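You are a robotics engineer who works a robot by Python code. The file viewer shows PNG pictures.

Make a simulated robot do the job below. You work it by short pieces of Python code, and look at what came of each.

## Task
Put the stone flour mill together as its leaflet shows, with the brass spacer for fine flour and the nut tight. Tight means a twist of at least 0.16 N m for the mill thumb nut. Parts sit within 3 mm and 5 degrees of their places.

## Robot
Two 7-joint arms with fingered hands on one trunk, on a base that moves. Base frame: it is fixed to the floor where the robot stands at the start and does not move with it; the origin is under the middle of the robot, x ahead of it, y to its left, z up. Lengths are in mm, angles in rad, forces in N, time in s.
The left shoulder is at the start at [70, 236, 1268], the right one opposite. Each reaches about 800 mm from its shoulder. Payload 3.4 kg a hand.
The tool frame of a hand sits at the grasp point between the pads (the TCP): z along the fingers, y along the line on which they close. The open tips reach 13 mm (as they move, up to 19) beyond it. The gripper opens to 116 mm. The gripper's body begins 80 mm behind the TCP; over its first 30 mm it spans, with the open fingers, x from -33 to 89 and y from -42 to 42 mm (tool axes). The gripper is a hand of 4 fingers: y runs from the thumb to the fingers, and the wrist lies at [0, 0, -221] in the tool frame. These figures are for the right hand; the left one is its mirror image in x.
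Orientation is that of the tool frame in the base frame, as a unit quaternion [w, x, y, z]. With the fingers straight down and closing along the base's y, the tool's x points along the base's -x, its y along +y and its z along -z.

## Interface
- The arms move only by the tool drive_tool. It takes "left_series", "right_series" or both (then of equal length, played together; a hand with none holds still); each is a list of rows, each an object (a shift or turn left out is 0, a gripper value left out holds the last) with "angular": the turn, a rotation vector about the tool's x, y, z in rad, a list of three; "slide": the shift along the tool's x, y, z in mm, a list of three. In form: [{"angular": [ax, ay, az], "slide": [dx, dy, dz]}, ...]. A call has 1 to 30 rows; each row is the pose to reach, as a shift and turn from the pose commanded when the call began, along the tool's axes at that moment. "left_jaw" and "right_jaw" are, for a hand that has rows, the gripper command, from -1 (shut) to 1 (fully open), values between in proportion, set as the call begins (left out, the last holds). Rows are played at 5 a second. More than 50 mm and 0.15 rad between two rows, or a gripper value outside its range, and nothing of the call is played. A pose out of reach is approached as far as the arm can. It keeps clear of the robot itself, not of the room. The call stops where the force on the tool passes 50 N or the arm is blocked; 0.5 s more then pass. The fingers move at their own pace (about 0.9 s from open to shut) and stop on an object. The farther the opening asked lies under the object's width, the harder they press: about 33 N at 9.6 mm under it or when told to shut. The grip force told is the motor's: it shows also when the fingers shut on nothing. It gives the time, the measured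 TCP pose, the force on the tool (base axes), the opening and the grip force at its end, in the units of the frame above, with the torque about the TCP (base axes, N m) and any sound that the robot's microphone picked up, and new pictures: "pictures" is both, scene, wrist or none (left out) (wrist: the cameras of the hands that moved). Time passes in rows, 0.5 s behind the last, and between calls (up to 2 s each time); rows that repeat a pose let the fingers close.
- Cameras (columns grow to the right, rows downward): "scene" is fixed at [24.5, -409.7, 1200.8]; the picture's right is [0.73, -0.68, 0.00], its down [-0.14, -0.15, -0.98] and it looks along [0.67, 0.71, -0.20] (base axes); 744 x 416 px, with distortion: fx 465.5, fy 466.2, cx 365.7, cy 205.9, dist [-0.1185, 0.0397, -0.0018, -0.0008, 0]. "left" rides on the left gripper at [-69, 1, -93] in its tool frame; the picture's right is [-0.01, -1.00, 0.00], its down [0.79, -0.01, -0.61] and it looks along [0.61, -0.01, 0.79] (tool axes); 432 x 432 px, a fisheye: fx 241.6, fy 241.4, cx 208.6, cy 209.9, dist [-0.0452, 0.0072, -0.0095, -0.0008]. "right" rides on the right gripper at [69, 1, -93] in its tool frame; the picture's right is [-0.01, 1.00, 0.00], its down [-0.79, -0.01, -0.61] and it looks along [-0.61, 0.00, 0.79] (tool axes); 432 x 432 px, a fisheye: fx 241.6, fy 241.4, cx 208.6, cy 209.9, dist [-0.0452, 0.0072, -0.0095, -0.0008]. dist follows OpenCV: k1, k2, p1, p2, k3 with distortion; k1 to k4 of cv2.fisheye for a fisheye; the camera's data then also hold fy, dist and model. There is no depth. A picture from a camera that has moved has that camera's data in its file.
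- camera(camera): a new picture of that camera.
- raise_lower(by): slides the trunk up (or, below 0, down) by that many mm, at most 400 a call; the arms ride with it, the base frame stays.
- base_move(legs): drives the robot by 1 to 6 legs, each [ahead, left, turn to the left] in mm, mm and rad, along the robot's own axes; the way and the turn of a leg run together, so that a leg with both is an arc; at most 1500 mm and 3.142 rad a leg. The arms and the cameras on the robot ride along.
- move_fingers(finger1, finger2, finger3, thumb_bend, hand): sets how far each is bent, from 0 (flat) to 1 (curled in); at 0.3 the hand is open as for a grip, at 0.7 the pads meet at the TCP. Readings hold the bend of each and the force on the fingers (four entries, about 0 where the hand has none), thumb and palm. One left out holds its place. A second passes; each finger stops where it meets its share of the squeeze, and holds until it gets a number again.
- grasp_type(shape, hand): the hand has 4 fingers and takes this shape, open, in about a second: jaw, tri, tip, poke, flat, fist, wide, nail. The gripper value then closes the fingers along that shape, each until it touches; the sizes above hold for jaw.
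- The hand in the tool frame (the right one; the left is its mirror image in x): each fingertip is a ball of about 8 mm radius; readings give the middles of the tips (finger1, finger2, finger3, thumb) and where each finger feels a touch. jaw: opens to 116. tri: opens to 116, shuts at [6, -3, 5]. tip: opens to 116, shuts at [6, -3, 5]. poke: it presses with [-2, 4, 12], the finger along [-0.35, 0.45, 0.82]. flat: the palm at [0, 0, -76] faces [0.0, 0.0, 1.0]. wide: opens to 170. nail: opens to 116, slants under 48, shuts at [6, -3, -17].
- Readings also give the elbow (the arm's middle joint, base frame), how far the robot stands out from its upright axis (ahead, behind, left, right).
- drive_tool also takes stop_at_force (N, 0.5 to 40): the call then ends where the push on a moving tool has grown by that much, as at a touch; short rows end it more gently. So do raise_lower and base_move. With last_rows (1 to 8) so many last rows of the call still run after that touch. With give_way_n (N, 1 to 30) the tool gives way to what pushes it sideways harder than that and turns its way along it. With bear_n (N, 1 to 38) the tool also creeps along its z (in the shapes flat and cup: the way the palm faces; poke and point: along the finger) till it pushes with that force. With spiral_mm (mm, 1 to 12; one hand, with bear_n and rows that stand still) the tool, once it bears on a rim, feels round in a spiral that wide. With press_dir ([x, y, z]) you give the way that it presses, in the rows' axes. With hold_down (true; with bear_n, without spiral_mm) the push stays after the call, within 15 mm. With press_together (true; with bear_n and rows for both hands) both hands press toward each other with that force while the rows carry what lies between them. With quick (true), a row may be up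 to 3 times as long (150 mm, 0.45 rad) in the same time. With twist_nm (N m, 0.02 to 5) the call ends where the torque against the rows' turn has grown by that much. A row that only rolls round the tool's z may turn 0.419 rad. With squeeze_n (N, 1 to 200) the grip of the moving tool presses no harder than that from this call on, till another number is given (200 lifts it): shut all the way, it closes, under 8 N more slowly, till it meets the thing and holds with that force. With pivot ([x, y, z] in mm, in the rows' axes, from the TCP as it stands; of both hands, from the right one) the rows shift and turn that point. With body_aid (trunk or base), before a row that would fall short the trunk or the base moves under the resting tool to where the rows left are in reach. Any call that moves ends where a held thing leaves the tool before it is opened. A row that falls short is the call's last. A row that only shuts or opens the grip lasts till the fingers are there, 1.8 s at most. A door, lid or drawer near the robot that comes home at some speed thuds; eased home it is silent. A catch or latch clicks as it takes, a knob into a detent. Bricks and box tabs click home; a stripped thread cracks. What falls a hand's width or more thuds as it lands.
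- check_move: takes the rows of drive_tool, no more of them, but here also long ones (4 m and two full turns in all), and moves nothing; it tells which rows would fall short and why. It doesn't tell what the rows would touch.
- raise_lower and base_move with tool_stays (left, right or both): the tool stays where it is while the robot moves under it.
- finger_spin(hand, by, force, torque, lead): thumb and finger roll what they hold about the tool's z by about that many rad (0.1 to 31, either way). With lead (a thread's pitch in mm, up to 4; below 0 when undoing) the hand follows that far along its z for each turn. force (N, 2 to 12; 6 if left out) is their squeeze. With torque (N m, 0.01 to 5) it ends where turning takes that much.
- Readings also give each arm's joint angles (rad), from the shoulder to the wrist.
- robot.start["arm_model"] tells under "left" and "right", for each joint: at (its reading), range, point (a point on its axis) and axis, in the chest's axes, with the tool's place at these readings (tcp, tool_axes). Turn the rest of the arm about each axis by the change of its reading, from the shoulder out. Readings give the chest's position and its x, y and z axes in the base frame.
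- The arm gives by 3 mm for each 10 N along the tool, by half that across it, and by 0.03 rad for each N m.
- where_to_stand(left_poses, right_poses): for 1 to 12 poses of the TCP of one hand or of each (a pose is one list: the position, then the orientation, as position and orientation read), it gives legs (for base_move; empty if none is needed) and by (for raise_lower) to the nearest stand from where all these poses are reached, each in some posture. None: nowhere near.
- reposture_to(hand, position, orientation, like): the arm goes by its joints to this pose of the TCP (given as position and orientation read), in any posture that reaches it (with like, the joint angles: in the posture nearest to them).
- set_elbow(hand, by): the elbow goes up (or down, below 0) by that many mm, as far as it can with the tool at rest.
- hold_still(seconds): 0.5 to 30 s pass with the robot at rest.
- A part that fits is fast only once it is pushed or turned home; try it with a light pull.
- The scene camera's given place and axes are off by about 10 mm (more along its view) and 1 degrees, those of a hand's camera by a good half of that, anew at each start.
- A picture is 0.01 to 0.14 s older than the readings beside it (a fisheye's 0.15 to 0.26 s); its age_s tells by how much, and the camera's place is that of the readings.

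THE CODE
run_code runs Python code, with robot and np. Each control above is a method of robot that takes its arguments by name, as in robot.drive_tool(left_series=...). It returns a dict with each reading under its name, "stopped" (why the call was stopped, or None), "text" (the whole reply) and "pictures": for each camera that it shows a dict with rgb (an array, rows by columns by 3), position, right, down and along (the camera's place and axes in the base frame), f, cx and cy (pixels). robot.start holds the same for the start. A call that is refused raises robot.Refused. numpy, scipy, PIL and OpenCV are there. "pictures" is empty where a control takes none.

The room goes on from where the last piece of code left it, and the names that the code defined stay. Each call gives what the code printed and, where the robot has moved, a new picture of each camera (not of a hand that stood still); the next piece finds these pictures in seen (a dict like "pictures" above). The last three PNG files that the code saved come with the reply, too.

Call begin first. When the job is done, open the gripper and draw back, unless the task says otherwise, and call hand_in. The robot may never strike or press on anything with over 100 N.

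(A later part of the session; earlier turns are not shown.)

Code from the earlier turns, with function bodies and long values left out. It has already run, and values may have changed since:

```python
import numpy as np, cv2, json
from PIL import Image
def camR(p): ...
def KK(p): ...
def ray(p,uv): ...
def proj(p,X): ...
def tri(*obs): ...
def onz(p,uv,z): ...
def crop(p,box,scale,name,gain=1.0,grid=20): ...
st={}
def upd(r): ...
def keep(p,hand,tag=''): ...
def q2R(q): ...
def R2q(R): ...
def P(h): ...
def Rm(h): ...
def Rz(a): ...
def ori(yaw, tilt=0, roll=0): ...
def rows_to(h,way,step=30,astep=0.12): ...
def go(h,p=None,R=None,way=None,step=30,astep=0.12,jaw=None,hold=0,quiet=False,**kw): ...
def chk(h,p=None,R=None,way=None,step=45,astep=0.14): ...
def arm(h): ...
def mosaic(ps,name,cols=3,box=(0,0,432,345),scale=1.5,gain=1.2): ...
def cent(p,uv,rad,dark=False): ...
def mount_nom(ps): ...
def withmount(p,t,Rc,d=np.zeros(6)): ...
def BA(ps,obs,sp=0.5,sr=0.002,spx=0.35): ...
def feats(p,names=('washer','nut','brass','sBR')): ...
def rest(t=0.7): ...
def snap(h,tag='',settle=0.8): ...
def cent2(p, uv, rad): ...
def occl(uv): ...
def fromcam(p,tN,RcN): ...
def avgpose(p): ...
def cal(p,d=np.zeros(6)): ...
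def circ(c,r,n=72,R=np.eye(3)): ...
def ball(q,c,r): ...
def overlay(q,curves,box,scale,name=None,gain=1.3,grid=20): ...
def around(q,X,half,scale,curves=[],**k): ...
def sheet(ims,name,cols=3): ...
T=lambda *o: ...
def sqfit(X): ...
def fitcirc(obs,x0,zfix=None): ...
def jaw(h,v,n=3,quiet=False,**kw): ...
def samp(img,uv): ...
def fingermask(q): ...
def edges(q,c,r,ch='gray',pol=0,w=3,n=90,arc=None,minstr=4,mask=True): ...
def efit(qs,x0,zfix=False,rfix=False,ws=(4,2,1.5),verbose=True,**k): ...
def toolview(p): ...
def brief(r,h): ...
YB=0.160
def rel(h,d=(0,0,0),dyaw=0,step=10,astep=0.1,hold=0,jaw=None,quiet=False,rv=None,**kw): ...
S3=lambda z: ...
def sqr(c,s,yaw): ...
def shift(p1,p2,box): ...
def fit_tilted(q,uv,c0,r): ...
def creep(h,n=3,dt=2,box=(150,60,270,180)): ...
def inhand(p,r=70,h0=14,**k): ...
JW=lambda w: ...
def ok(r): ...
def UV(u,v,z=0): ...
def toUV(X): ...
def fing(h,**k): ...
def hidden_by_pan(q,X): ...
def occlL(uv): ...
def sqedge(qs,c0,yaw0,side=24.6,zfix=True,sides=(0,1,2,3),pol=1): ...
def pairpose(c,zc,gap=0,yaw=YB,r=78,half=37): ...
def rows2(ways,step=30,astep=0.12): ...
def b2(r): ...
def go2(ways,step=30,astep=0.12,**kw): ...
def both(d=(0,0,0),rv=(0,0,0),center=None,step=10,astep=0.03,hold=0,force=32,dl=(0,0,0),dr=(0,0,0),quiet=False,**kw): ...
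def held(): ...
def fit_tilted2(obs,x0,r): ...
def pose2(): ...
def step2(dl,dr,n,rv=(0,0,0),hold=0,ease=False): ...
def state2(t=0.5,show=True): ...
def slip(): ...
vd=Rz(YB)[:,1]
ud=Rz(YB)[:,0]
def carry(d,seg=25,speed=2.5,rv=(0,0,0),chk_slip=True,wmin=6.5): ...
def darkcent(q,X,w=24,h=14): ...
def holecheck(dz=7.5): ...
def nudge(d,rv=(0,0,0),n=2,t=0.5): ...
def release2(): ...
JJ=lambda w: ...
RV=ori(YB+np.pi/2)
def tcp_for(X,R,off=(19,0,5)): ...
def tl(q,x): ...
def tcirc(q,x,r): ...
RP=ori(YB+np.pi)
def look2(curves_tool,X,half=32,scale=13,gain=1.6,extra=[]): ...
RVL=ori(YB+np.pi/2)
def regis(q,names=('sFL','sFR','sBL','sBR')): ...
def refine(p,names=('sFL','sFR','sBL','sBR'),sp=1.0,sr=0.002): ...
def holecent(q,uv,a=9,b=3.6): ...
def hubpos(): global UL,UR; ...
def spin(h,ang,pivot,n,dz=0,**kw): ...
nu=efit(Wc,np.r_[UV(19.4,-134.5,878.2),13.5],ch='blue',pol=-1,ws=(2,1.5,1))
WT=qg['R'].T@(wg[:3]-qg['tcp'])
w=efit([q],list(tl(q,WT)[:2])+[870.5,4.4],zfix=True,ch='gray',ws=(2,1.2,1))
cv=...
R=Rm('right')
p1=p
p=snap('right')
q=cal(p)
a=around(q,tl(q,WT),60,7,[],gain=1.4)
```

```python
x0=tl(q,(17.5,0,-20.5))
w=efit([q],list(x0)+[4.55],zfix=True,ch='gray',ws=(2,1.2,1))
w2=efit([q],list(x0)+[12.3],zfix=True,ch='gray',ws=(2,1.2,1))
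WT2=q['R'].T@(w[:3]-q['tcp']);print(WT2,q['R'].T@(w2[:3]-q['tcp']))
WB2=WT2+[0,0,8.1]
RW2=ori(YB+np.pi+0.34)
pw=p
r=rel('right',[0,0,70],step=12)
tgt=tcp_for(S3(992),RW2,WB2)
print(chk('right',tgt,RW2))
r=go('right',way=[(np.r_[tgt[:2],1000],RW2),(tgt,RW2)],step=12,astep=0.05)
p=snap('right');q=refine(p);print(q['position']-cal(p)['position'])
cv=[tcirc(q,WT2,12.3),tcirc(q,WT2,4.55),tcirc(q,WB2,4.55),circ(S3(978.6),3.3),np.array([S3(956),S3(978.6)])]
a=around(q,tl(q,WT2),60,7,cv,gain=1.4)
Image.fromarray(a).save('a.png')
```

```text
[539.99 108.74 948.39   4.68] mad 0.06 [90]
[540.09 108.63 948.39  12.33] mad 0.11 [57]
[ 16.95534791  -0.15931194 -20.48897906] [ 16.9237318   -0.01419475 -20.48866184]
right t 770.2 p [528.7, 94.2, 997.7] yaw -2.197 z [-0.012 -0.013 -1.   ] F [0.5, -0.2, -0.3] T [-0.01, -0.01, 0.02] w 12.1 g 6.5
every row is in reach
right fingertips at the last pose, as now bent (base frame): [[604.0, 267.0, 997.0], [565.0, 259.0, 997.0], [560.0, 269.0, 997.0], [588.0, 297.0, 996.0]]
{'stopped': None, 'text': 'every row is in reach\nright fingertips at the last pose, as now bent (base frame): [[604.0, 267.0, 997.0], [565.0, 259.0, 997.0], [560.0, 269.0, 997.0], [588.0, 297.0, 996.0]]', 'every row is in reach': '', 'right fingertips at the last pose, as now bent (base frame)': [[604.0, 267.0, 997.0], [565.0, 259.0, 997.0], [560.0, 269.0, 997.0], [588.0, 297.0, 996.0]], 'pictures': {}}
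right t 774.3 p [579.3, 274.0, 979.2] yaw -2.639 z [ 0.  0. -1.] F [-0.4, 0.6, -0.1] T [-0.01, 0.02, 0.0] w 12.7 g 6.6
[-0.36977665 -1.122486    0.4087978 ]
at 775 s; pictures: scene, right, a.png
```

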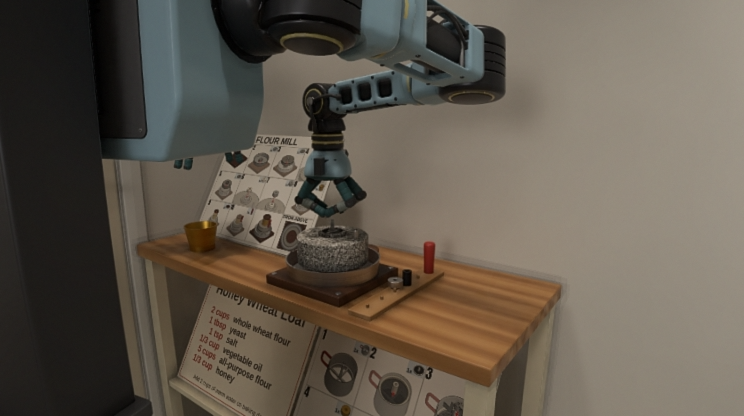

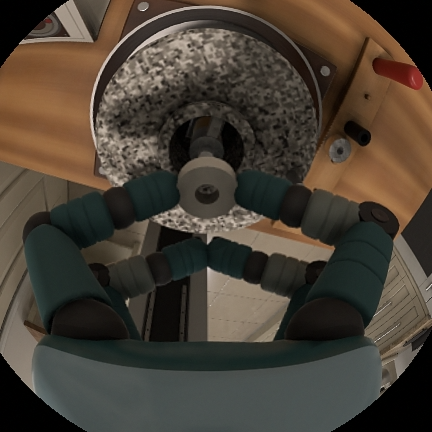

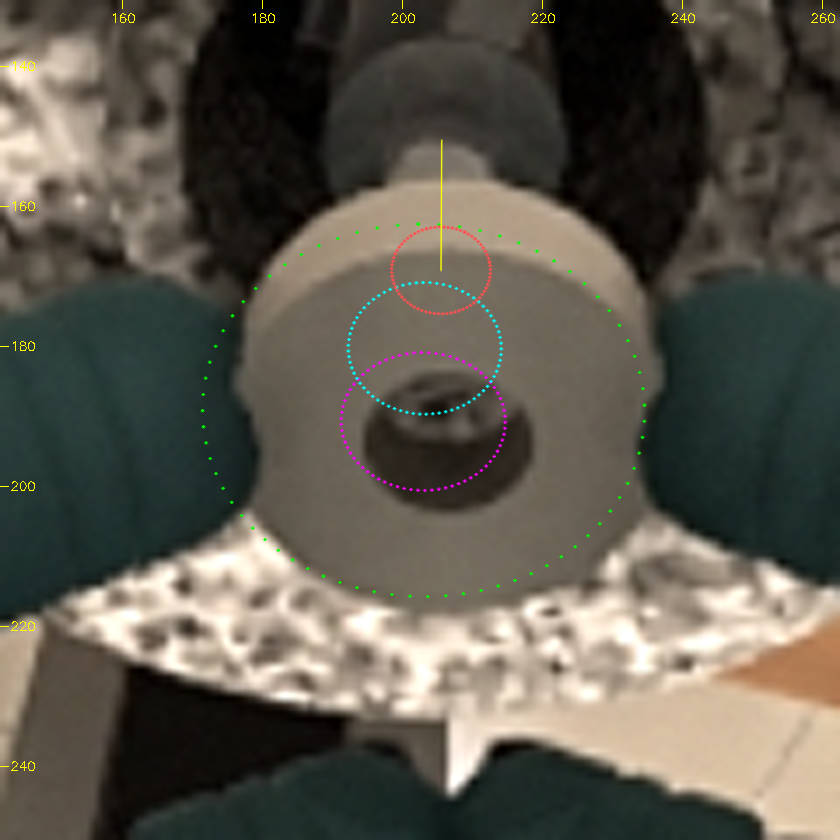

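```python
x0=q['position']+ (tl(cal(p),WT2)-cal(p)['position'])
w=efit([q],list(x0)+[4.65],zfix=True,ch='gray',ws=(4,2,1.2,1));print(toUV(w[:3]))
r=go('left',way=[(UV(0,230,1040),ori(YB+np.pi/2,-0.1)),(UV(18,162,990),ori(YB+np.pi/2,-0.1))],jaw=-0.8,step=25)
ql,qr=look2([(WB2,12.3),(WT2,12.3),(WT2,4.6)],S3(985),half=40,scale=10)
```

```text
[ 594.42  280.66 1000.58    4.7 ] mad 0.05 [90]
[   0.7   -0.3 1000.6]
left t 777.5 p [587.5, 443.5, 988.3] yaw 1.732 z [ 0.013 -0.102 -0.995] F [-0.2, 0.0, 0.2] T [0.03, -0.02, 0.01] w 11.5 g 0.1
part in uv [  1.    0.5 991.9] tcp [579.9 273.1 979.5]
at 778 s; pictures: scene, left, a.png
```

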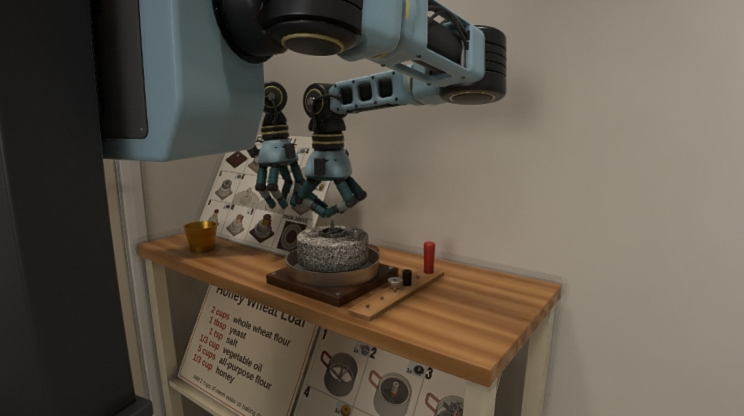

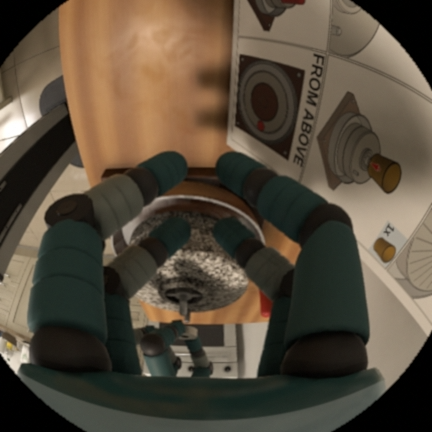

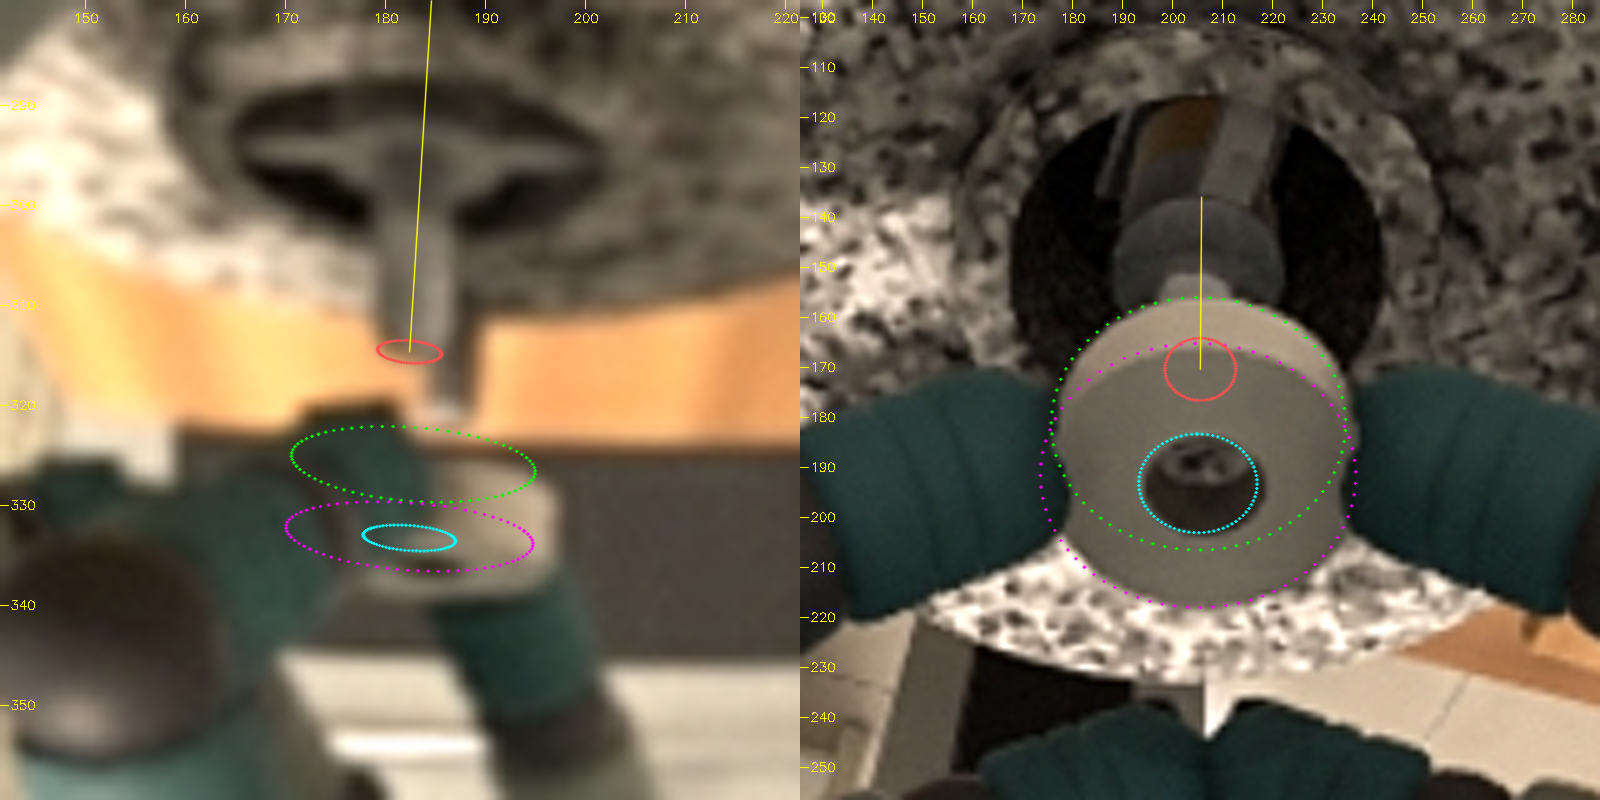

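```python
WT2=np.array([18.7,0.2,-22.8]);WB2=WT2+[0,0,8.0]
r=rel('right',-2.7*ud-0.6*vd+[0,0,-11],step=3,stop_at_force=3)
ql,qr=look2([(WB2,12),(WT2,12),(WT2,4.5)],S3(980),half=30,scale=13)
```

```text
right t 779.3 p [576.7, 273.8, 969.6] yaw -2.639 z [ 0.002  0.    -1.   ] F [0.3, 0.0, 0.5] T [-0.01, -0.05, 0.0] w 12.4 g 6.9
part in uv [ -0.1   0.6 983.6] tcp [577.1 272.5 968.8]
at 780 s; pictures: scene, right, a.png
```

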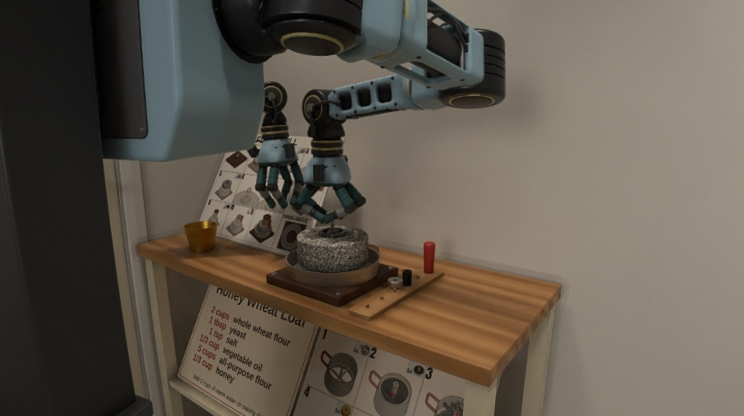

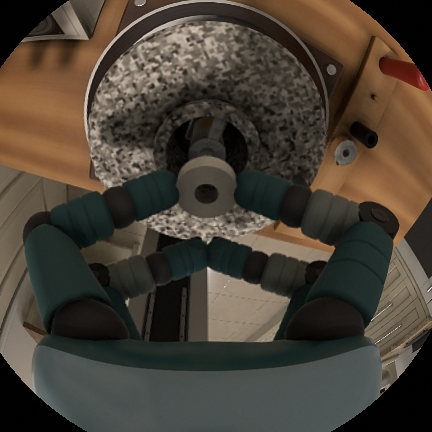

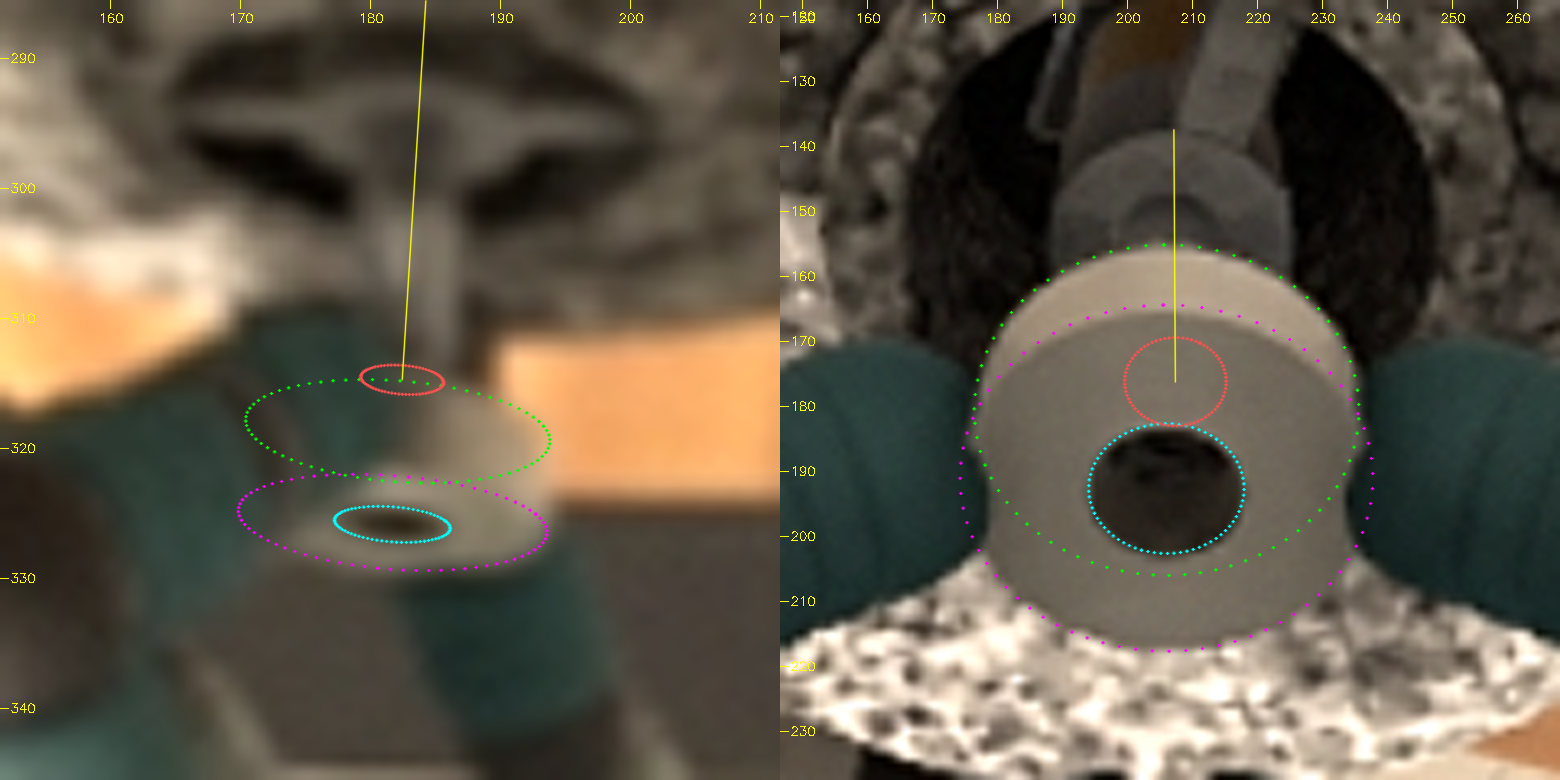

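```python
r=rel('right',0.3*ud-0.2*vd+[0,0,-14],step=1.2,stop_at_force=3)
ql,qr=look2([(WB2,12),(WT2,12),(WT2,4.5)],S3(975),half=30,scale=13)
```

```text
right t 782.6 p [577.0, 272.3, 955.4] yaw -2.636 z [ 0.002  0.001 -1.   ] F [-0.7, -0.1, -0.7] T [-0.04, -0.01, 0.03] w 12.4 g 6.8
part in uv [  0.3  -0.2 969.7] tcp [577.6 271.8 954.9]
at 783 s; pictures: scene, right, a.png
```

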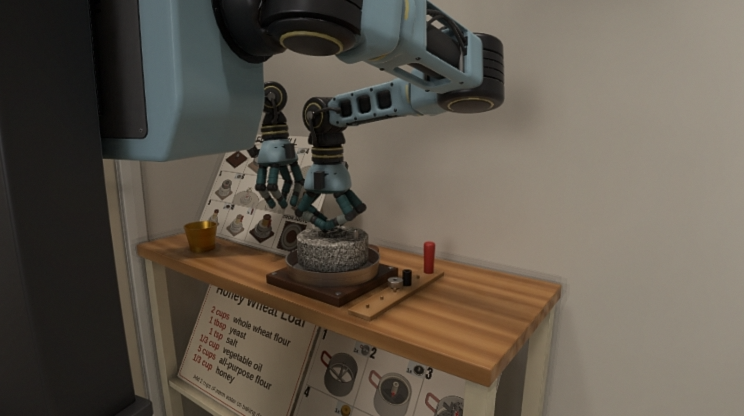

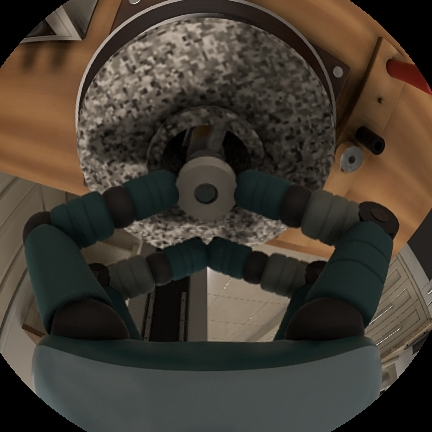

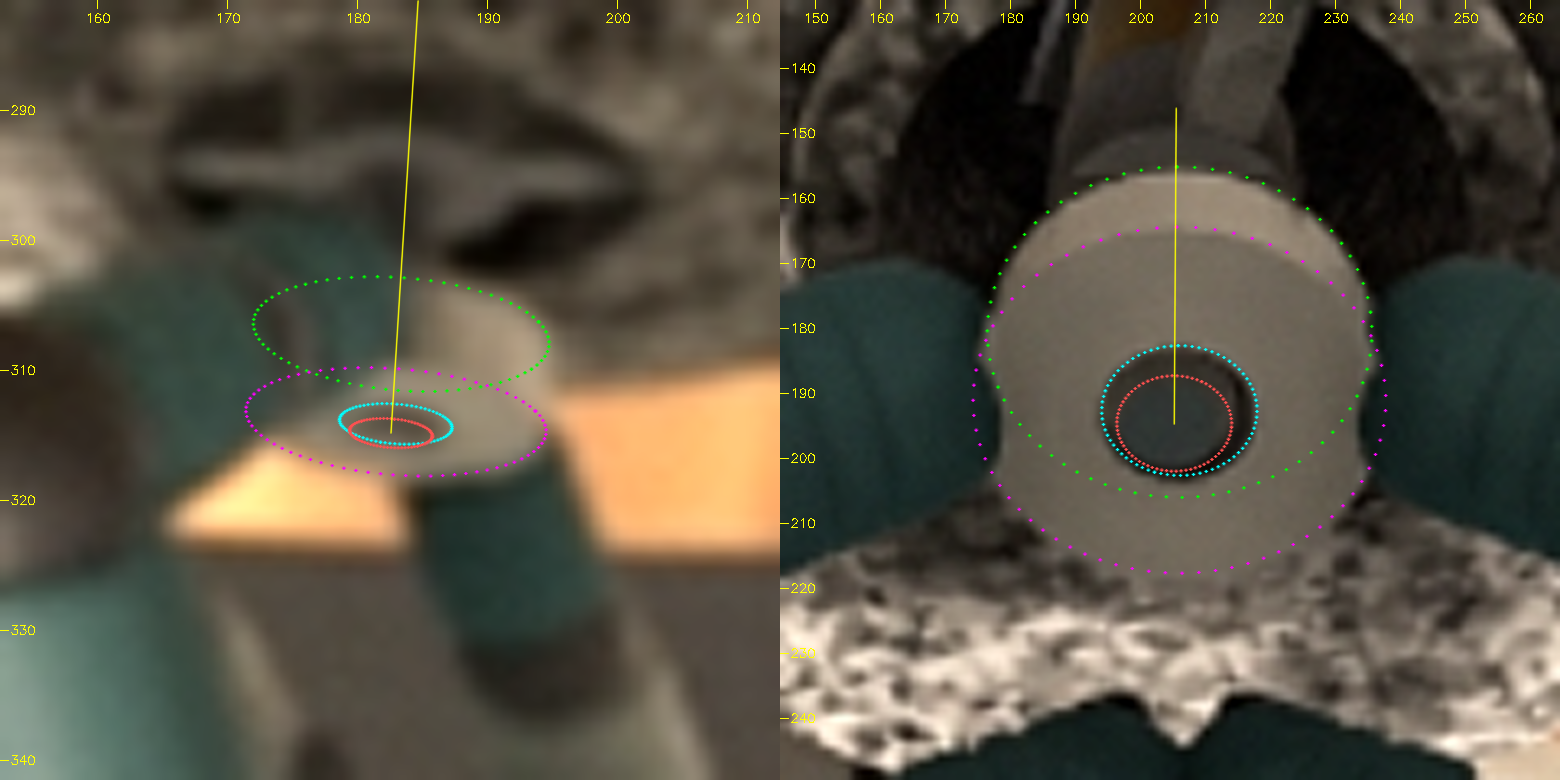

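```python
r=rel('right',-0.2*ud+0.2*vd+[0,0,-15],step=1.2,stop_at_force=2.5)
ql,qr=look2([(WB2,12),(WT2,12),(WT2,4.5)],S3(965),half=30,scale=13)
print(st['right_finger forces'],st['right_touch'],st['right_mean force'])
```

```text
right t 786.2 p [577.1, 272.8, 943.6] yaw -2.636 z [ 0.002  0.001 -1.   ] F [-1.3, 0.8, -0.1] T [0.01, -0.01, -0.03] w 12.3 g 7.0
   >> stopped in row 12 (right hand): the force on the tool changed by as much as was asked; the commanded pose now lies on the row's line, as far along as the tool got
part in uv [  0.5   0.4 958.6] tcp [577.6 272.4 943.8]
[5.3, 0.0, 0.0, 0.0, 6.1, 0.1] [[17.9, 12.0, -17.9], None, None, [20.2, -12.2, -16.6]] [-0.83, -0.13, 0.01]
at 787 s; pictures: scene, right, a.png
```

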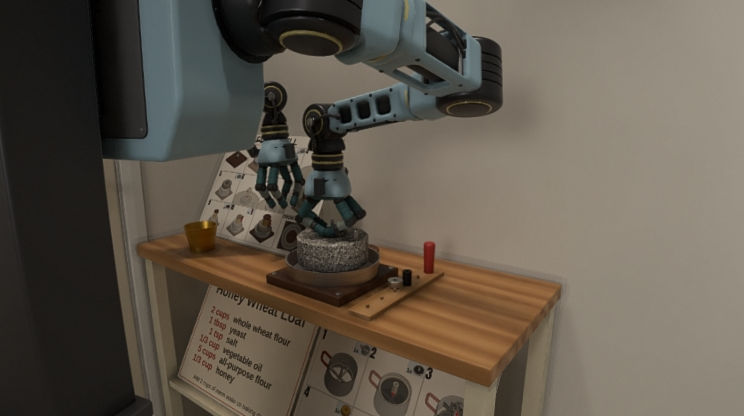

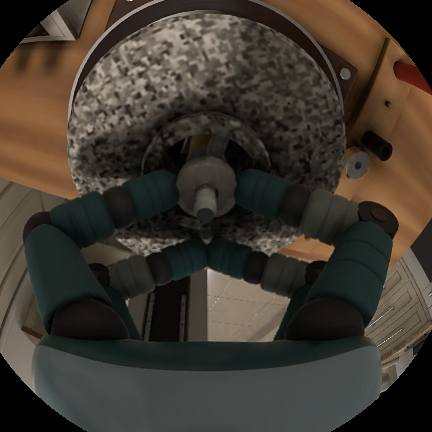

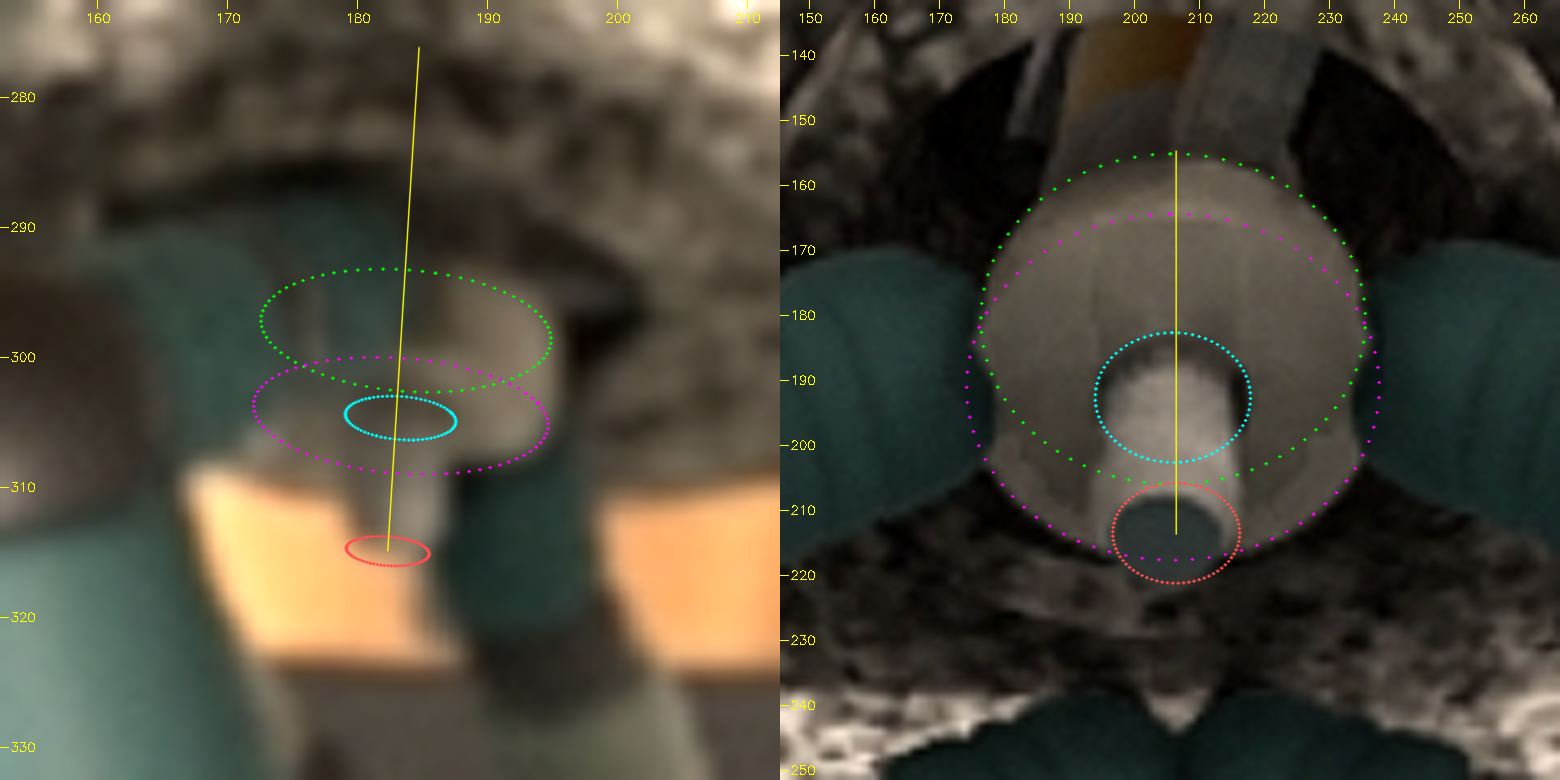

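```python
r=rel('right',[0,0,0.7],step=1)
r=jaw('right',JJ(30),n=4)
r=rel('right',[0,0,45],step=6,stop_at_force=4)
r=jaw('right',JJ(60),n=3,squeeze_n=200)
ql,qr=pose2()
cv=[circ(S3(956.5),12),circ(S3(964.5),12),circ(S3(978.6),3.3)]
sheet([around(ql,S3(965),30,13,cv,gain=1.6,grid=10),around(qr,S3(965),30,13,cv,gain=1.6,grid=10)],'a.png',2)
```

```text
right t 787.1 p [577.1, 272.9, 943.7] yaw -2.636 z [ 0.002  0.001 -1.   ] F [-1.1, -0.7, 0.1] T [0.0, -0.02, 0.02] w 12.1 g 6.9
right t 789.2 p [576.8, 271.4, 944.3] yaw -2.639 z [ 0.002  0.    -1.   ] F [-0.22, -0.06, 2.53] T [0.04, -0.01, -0.04] w 27.6 g 0.0
   tips [[19.2, 20.6, -18.1], [-19.1, 21.8, -18.2], [-18.8, -21.6, -18.2], [18.6, -22.0, -17.9]] ff [0.8, 0.0, 0.0, 0.0, 1.4, 0.0] bend [0.66, 0.65, 0.65, 0.48]
right t 791.5 p [577.3, 273.1, 989.6] yaw -2.636 z [ 0.002  0.001 -1.   ] F [0.6, -0.6, -0.1] T [0.01, -0.02, -0.02] w 29.5 g 0.1
right t 792.7 p [577.5, 273.0, 989.6] yaw -2.639 z [ 0.002  0.    -1.   ] F [0.07, -0.08, -0.09] T [-0.02, 0.01, 0.0] w 59.7 g 0.2
   tips [[19.8, 38.0, -5.9], [-19.3, 38.0, -5.9], [-19.3, -38.1, -6.0], [19.4, -38.4, -6.4]] ff [0.0, 0.0, 0.0, 0.1, 0.0, 0.1] bend [0.5, 0.5, 0.5, 0.48]
at 793 s; pictures: scene, right, a.png
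```

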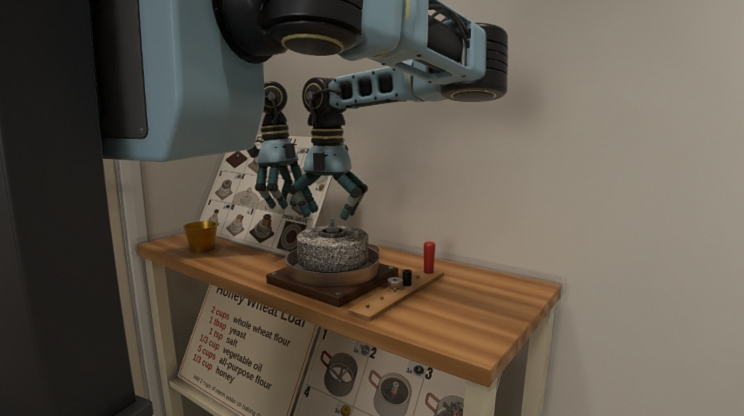

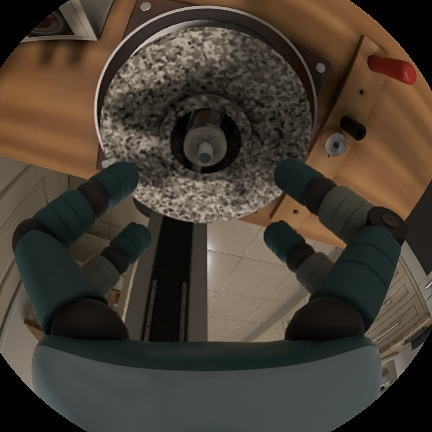

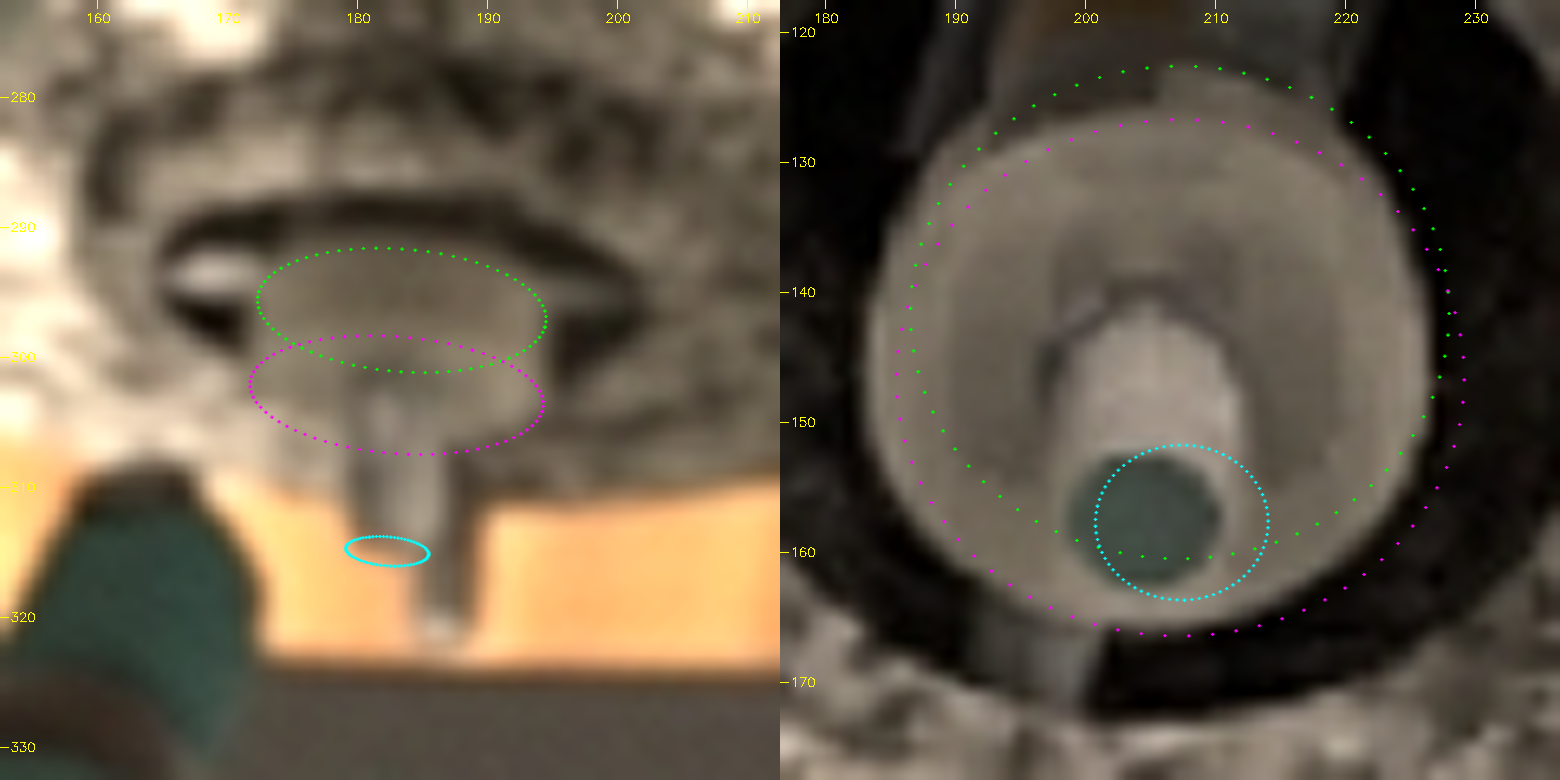

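```python
print(proj(ql,UV(0.5,-57,964)),proj(ql,UV(0.5,-57,975)))
print([toUV(onz(ql,(186.5,322),z)) for z in (960,965,970,975,980,985)])
r=go('left',way=[(UV(0,230,1040),RVL),(UV(-70,290,1080),RVL)],jaw=1,step=30)
RN=ori(YB+np.pi+np.radians(125-180+180-90+0))  # placeholder, printed below
for yaw in (np.radians(-55),np.radians(125)):
    R=ori(YB+np.pi+yaw);print('x bearing',np.degrees(np.arctan2(R[:,0]@vd,R[:,0]@ud)))
r=go('right',UV(-20,-120,1000),RP,step=25)
r=upd(robot.grasp_type(shape='jaw',hand='right'));print(st['right_fingertips'],st['right_bend'])
r=jaw('right',JJ(36),n=5)
pa=snap('right',settle=0)
r=fing('right',finger2=0,finger3=0)
pb=snap('right',settle=0.5)
sheet([cv2.resize(x['rgb'],None,fx=1.8,fy=1.8) for x in (pa,pb)],'a.png',2)
```

```text
[186.65932537 320.63507143] [186.30767677 328.41686242]
[array([ -0.9, -73.4, 960. ]), array([  0.2, -59.6, 965. ]), array([  1.2, -45.8, 970. ]), array([  2.3, -32. , 975. ]), array([  3.3, -18.2, 980. ]), array([  4.4,  -4.4, 985. ])]
left t 796.1 p [477.7, 556.3, 1080.7] yaw 1.734 z [-0.002 -0.006 -1.   ] F [0.2, 0.4, 0.0] T [0.0, 0.01, 0.01] w 115.9 g 0.1
x bearing -54.999999999999986
x bearing 125.00000000000001
right t 797.6 p [592.8, 159.2, 1000.3] yaw -2.985 z [-0.006  0.002 -1.   ] F [-0.3, 0.1, 0.2] T [-0.01, 0.0, 0.01] w 59.7 g 0.1
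[[19.4, 65.8, 4.7], [-19.0, 66.1, 4.7], [-18.5, -66.2, 5.0], [18.8, -66.7, 5.1]] [0.3, 0.3, 0.3, 0.3]
right t 800.9 p [592.5, 159.3, 1000.4] yaw -2.985 z [-0.006 -0.    -1.   ] F [-0.06, -0.09, 0.15] T [-0.01, -0.02, -0.01] w 35.3 g 0.1
   tips [[19.1, 25.2, 5.0], [-18.5, 26.0, 5.2], [-19.1, -26.5, 5.8], [19.1, -25.7, 5.1]] ff [0.0, 0.0, 0.0, 0.0, 0.0, 0.0] bend [0.58, 0.58, 0.58, 0.58]
None tips [[19.1, 25.2, 5.0], [-19.0, 77.0, -2.7], [-18.8, -79.3, -3.9], [19.1, -25.7, 5.1]] bend [0.58, 0.18, 0.16, 0.58] ff [0.0, 0.1, 0.0, 0.0, 0.0, 0.1]
at 803 s; pictures: scene, right, left, a.png
```

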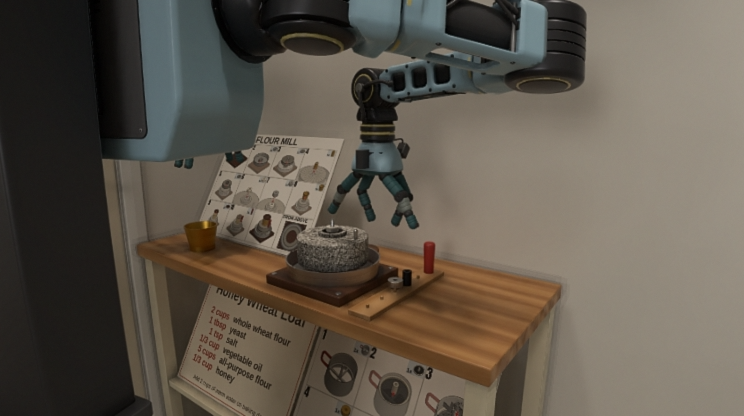

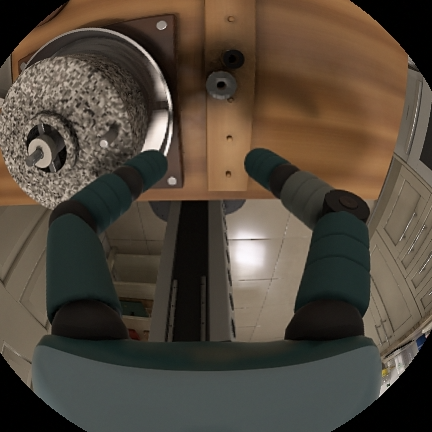

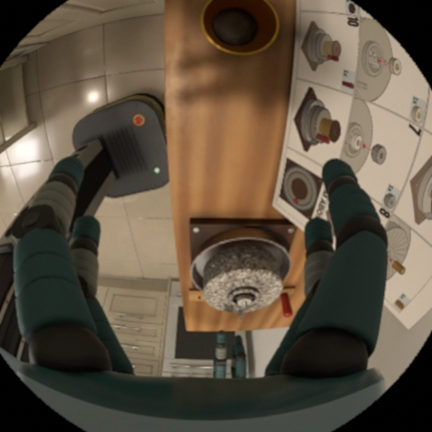

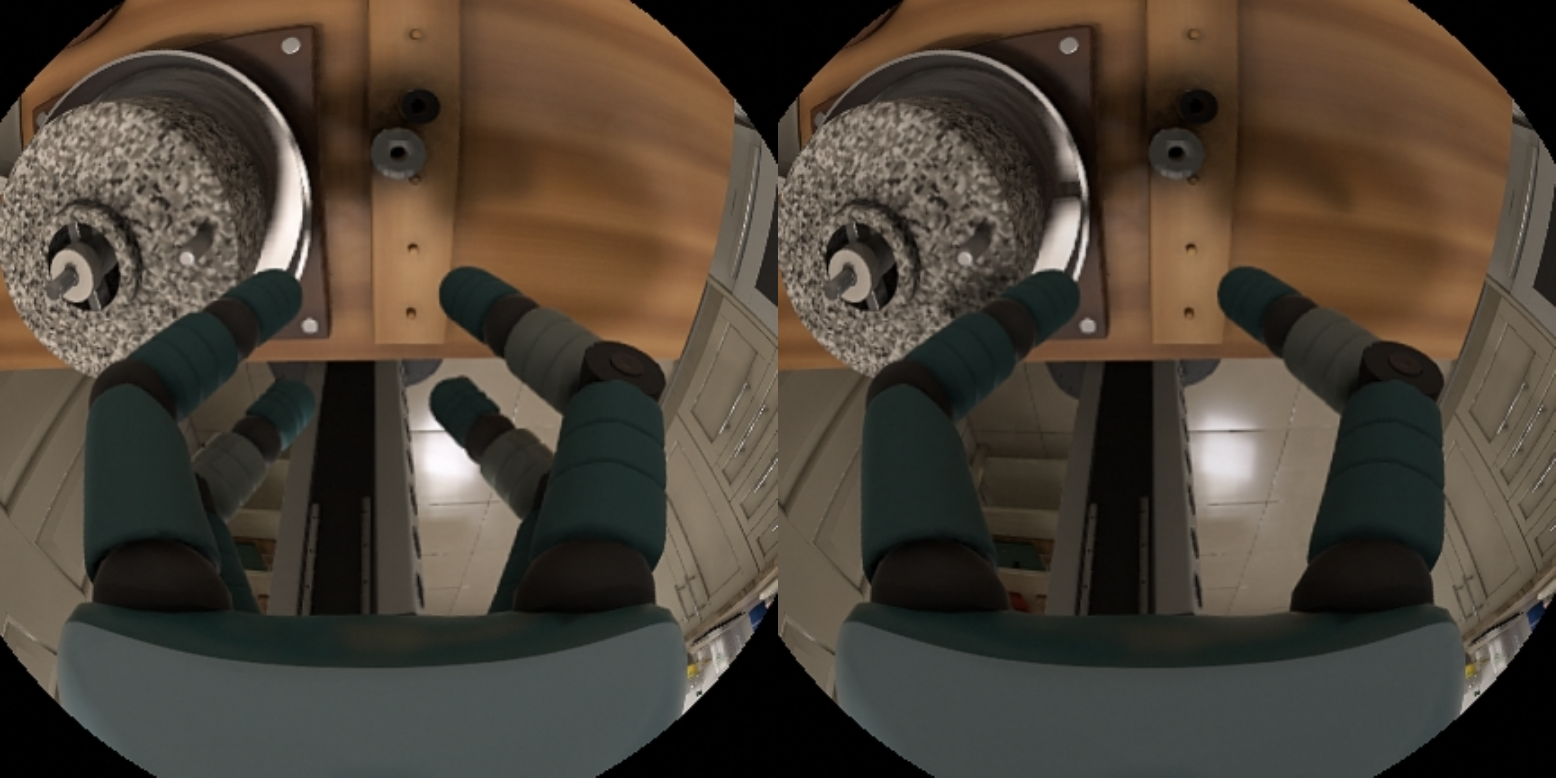

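```python
rest(1);print(st['right_fingertips'],st['right_bend'])
s1=robot.camera(camera='scene')['pictures']['scene']
r=fing('right',finger2=1,finger3=1);rest(2);print(st['right_fingertips'],st['right_bend'],st['right_finger forces'])
s2=robot.camera(camera='scene')['pictures']['scene']
pc=snap('right',settle=0)
q=refine(pb)
print(nu,toUV(nu[:3]))
cv=[circ(np.r_[nu[:2],878.6],13.4),circ(np.r_[nu[:2],860],13.4),circ(UV(45,-145,887),9),circ(UV(3,-144.5,868),2.5)]
A=around(q,np.r_[nu[:2],878],30,13,cv,gain=1.6,grid=10)
B=crop(s1,(320,150,450,300),5,None,1.3);C=crop(s2,(320,150,450,300),5,None,1.3)
sheet([B,C],'b.png',2);Image.fromarray(A).save('a.png')
Image.fromarray(cv2.resize(pc['rgb'],None,fx=2,fy=2)).save('c.png')
```

```text
[[19.1, 25.2, 5.0], [-19.7, 91.8, -10.5], [-19.3, -91.9, -10.8], [19.1, -25.7, 5.1]] [0.58, 0.0, 0.0, 0.58]
None tips [[19.1, 25.2, 5.0], [-18.4, 29.3, 11.1], [-19.4, -32.3, 13.5], [19.1, -25.7, 5.1]] bend [0.58, 0.53, 0.51, 0.58] ff [0.0, 0.0, 0.0, 0.0, 0.0, 0.0]
[[19.1, 25.2, 5.0], [-18.8, 0.8, 2.8], [-19.5, -9.2, 7.7], [19.1, -25.7, 5.1]] [0.58, 0.73, 0.68, 0.58] [0.0, 0.1, 0.0, 0.0, 0.0, 0.2]
[633.80834322 150.46727401 878.62343253  13.23680659] [  18.8 -135.1  878.6]
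at 807 s; pictures: scene, b.png, a.png, c.png
```

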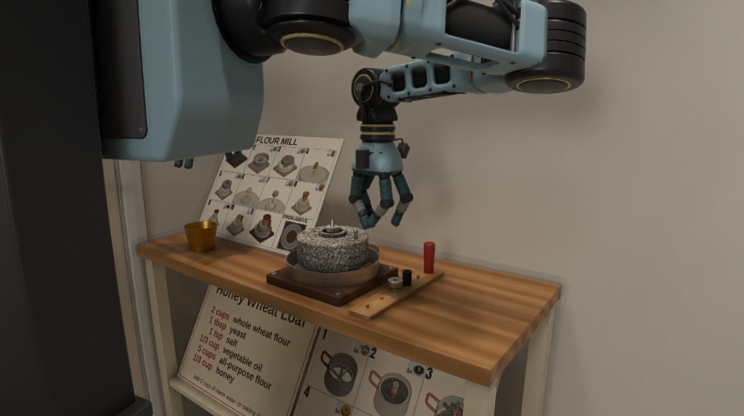

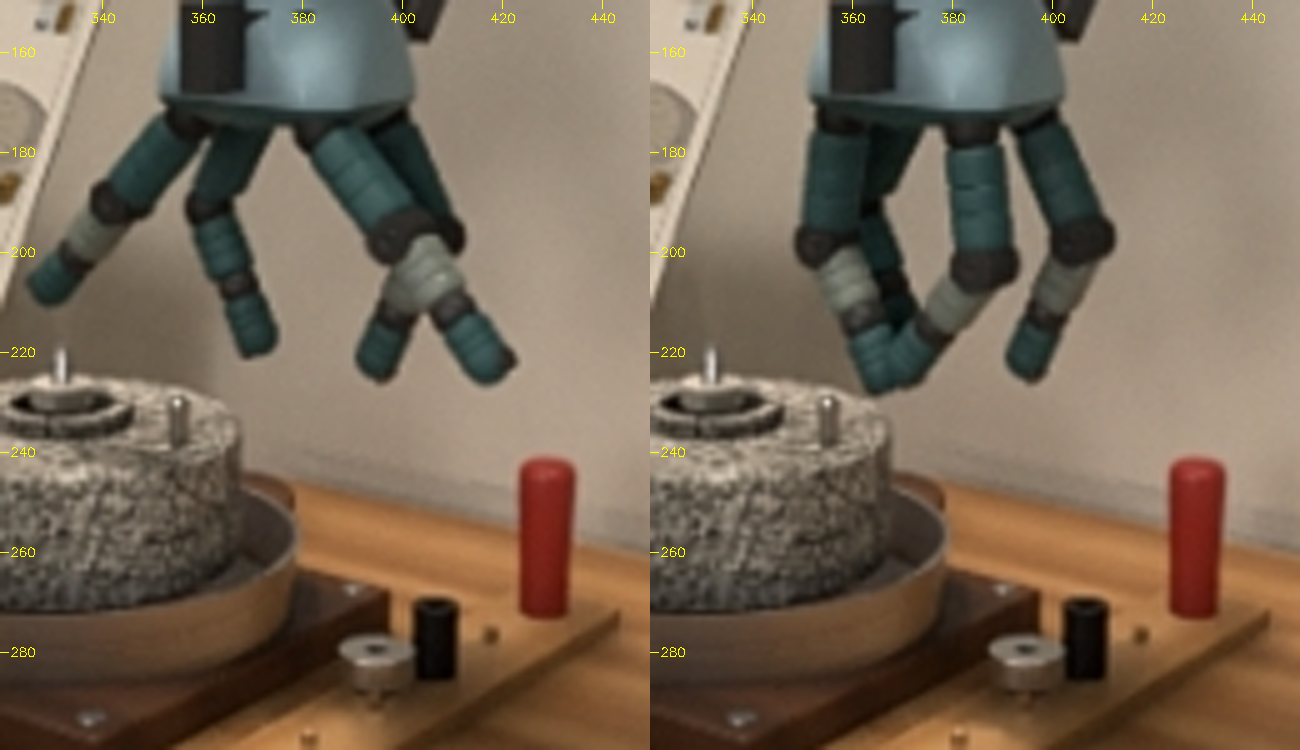

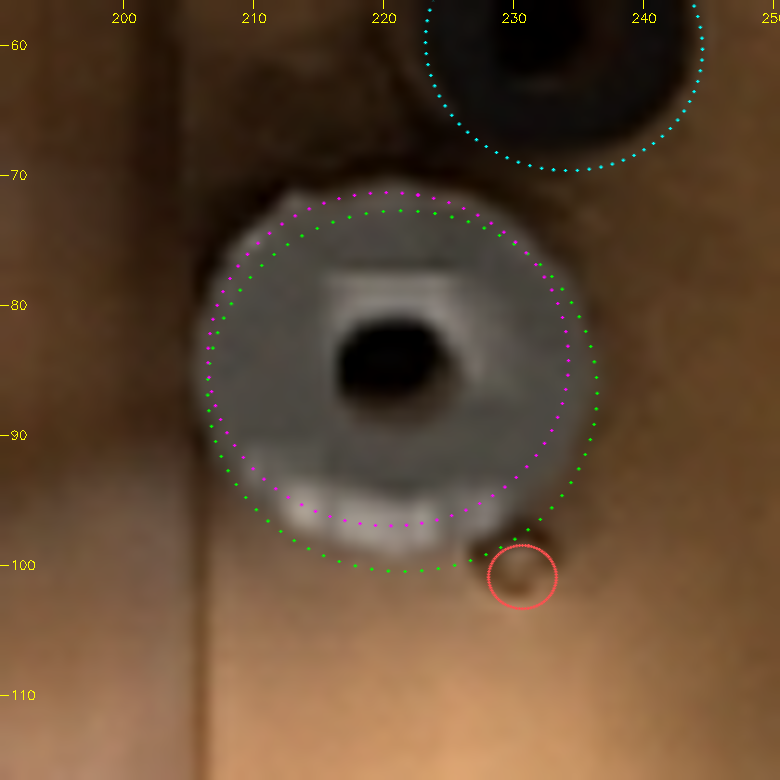

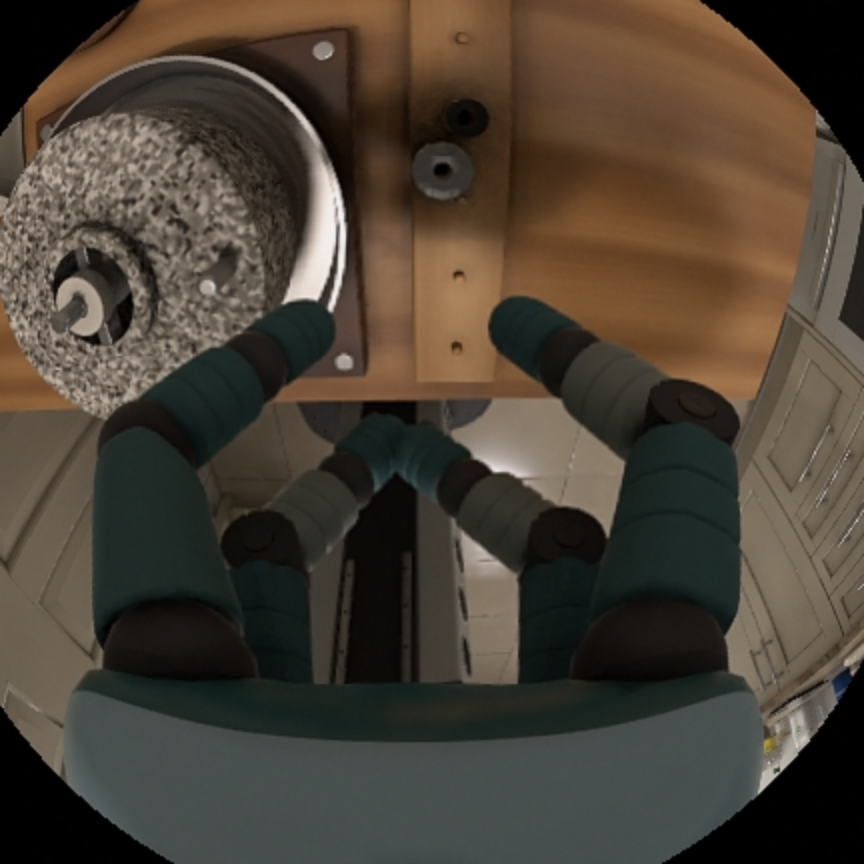

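```python
r=upd(robot.grasp_type(shape='jaw',hand='right'));print(st['right_fingertips'])
for t in (0.5,-0.5):
    R=ori(YB+np.pi/2,t);print(t,R[:,2]@vd,R[:,0]@vd)
Rt=[ori(YB+np.pi/2,t) for t in (0.5,-0.5) if ori(YB+np.pi/2,t)[:,2]@vd>0][0]
way=[(UV(0,-200,1000),RV),(UV(0,-195,940),Rt),(UV(0,-190,890),Rt)]
print(chk('right',way=way)['text'])
```

```text
[[19.4, 65.5, 4.9], [-18.8, 64.1, 4.9], [-19.2, -63.0, 4.6], [18.6, -65.3, 4.8]]
0.5 0.47942553860420317 -0.8775825618903729
-0.5 -0.47942553860420317 -0.8775825618903729
every row is in reach
right fingertips at the last pose, as now bent (base frame): [[561.0, 67.0, 875.0], [558.0, 100.0, 894.0], [684.0, 121.0, 894.0], [691.0, 88.0, 876.0]]
every row is in reach
right fingertips at the last pose, as now bent (base frame): [[561.0, 67.0, 875.0], [558.0, 100.0, 894.0], [684.0, 121.0, 894.0], [691.0, 88.0, 876.0]]
at 808 s; pictures: scene, right
```

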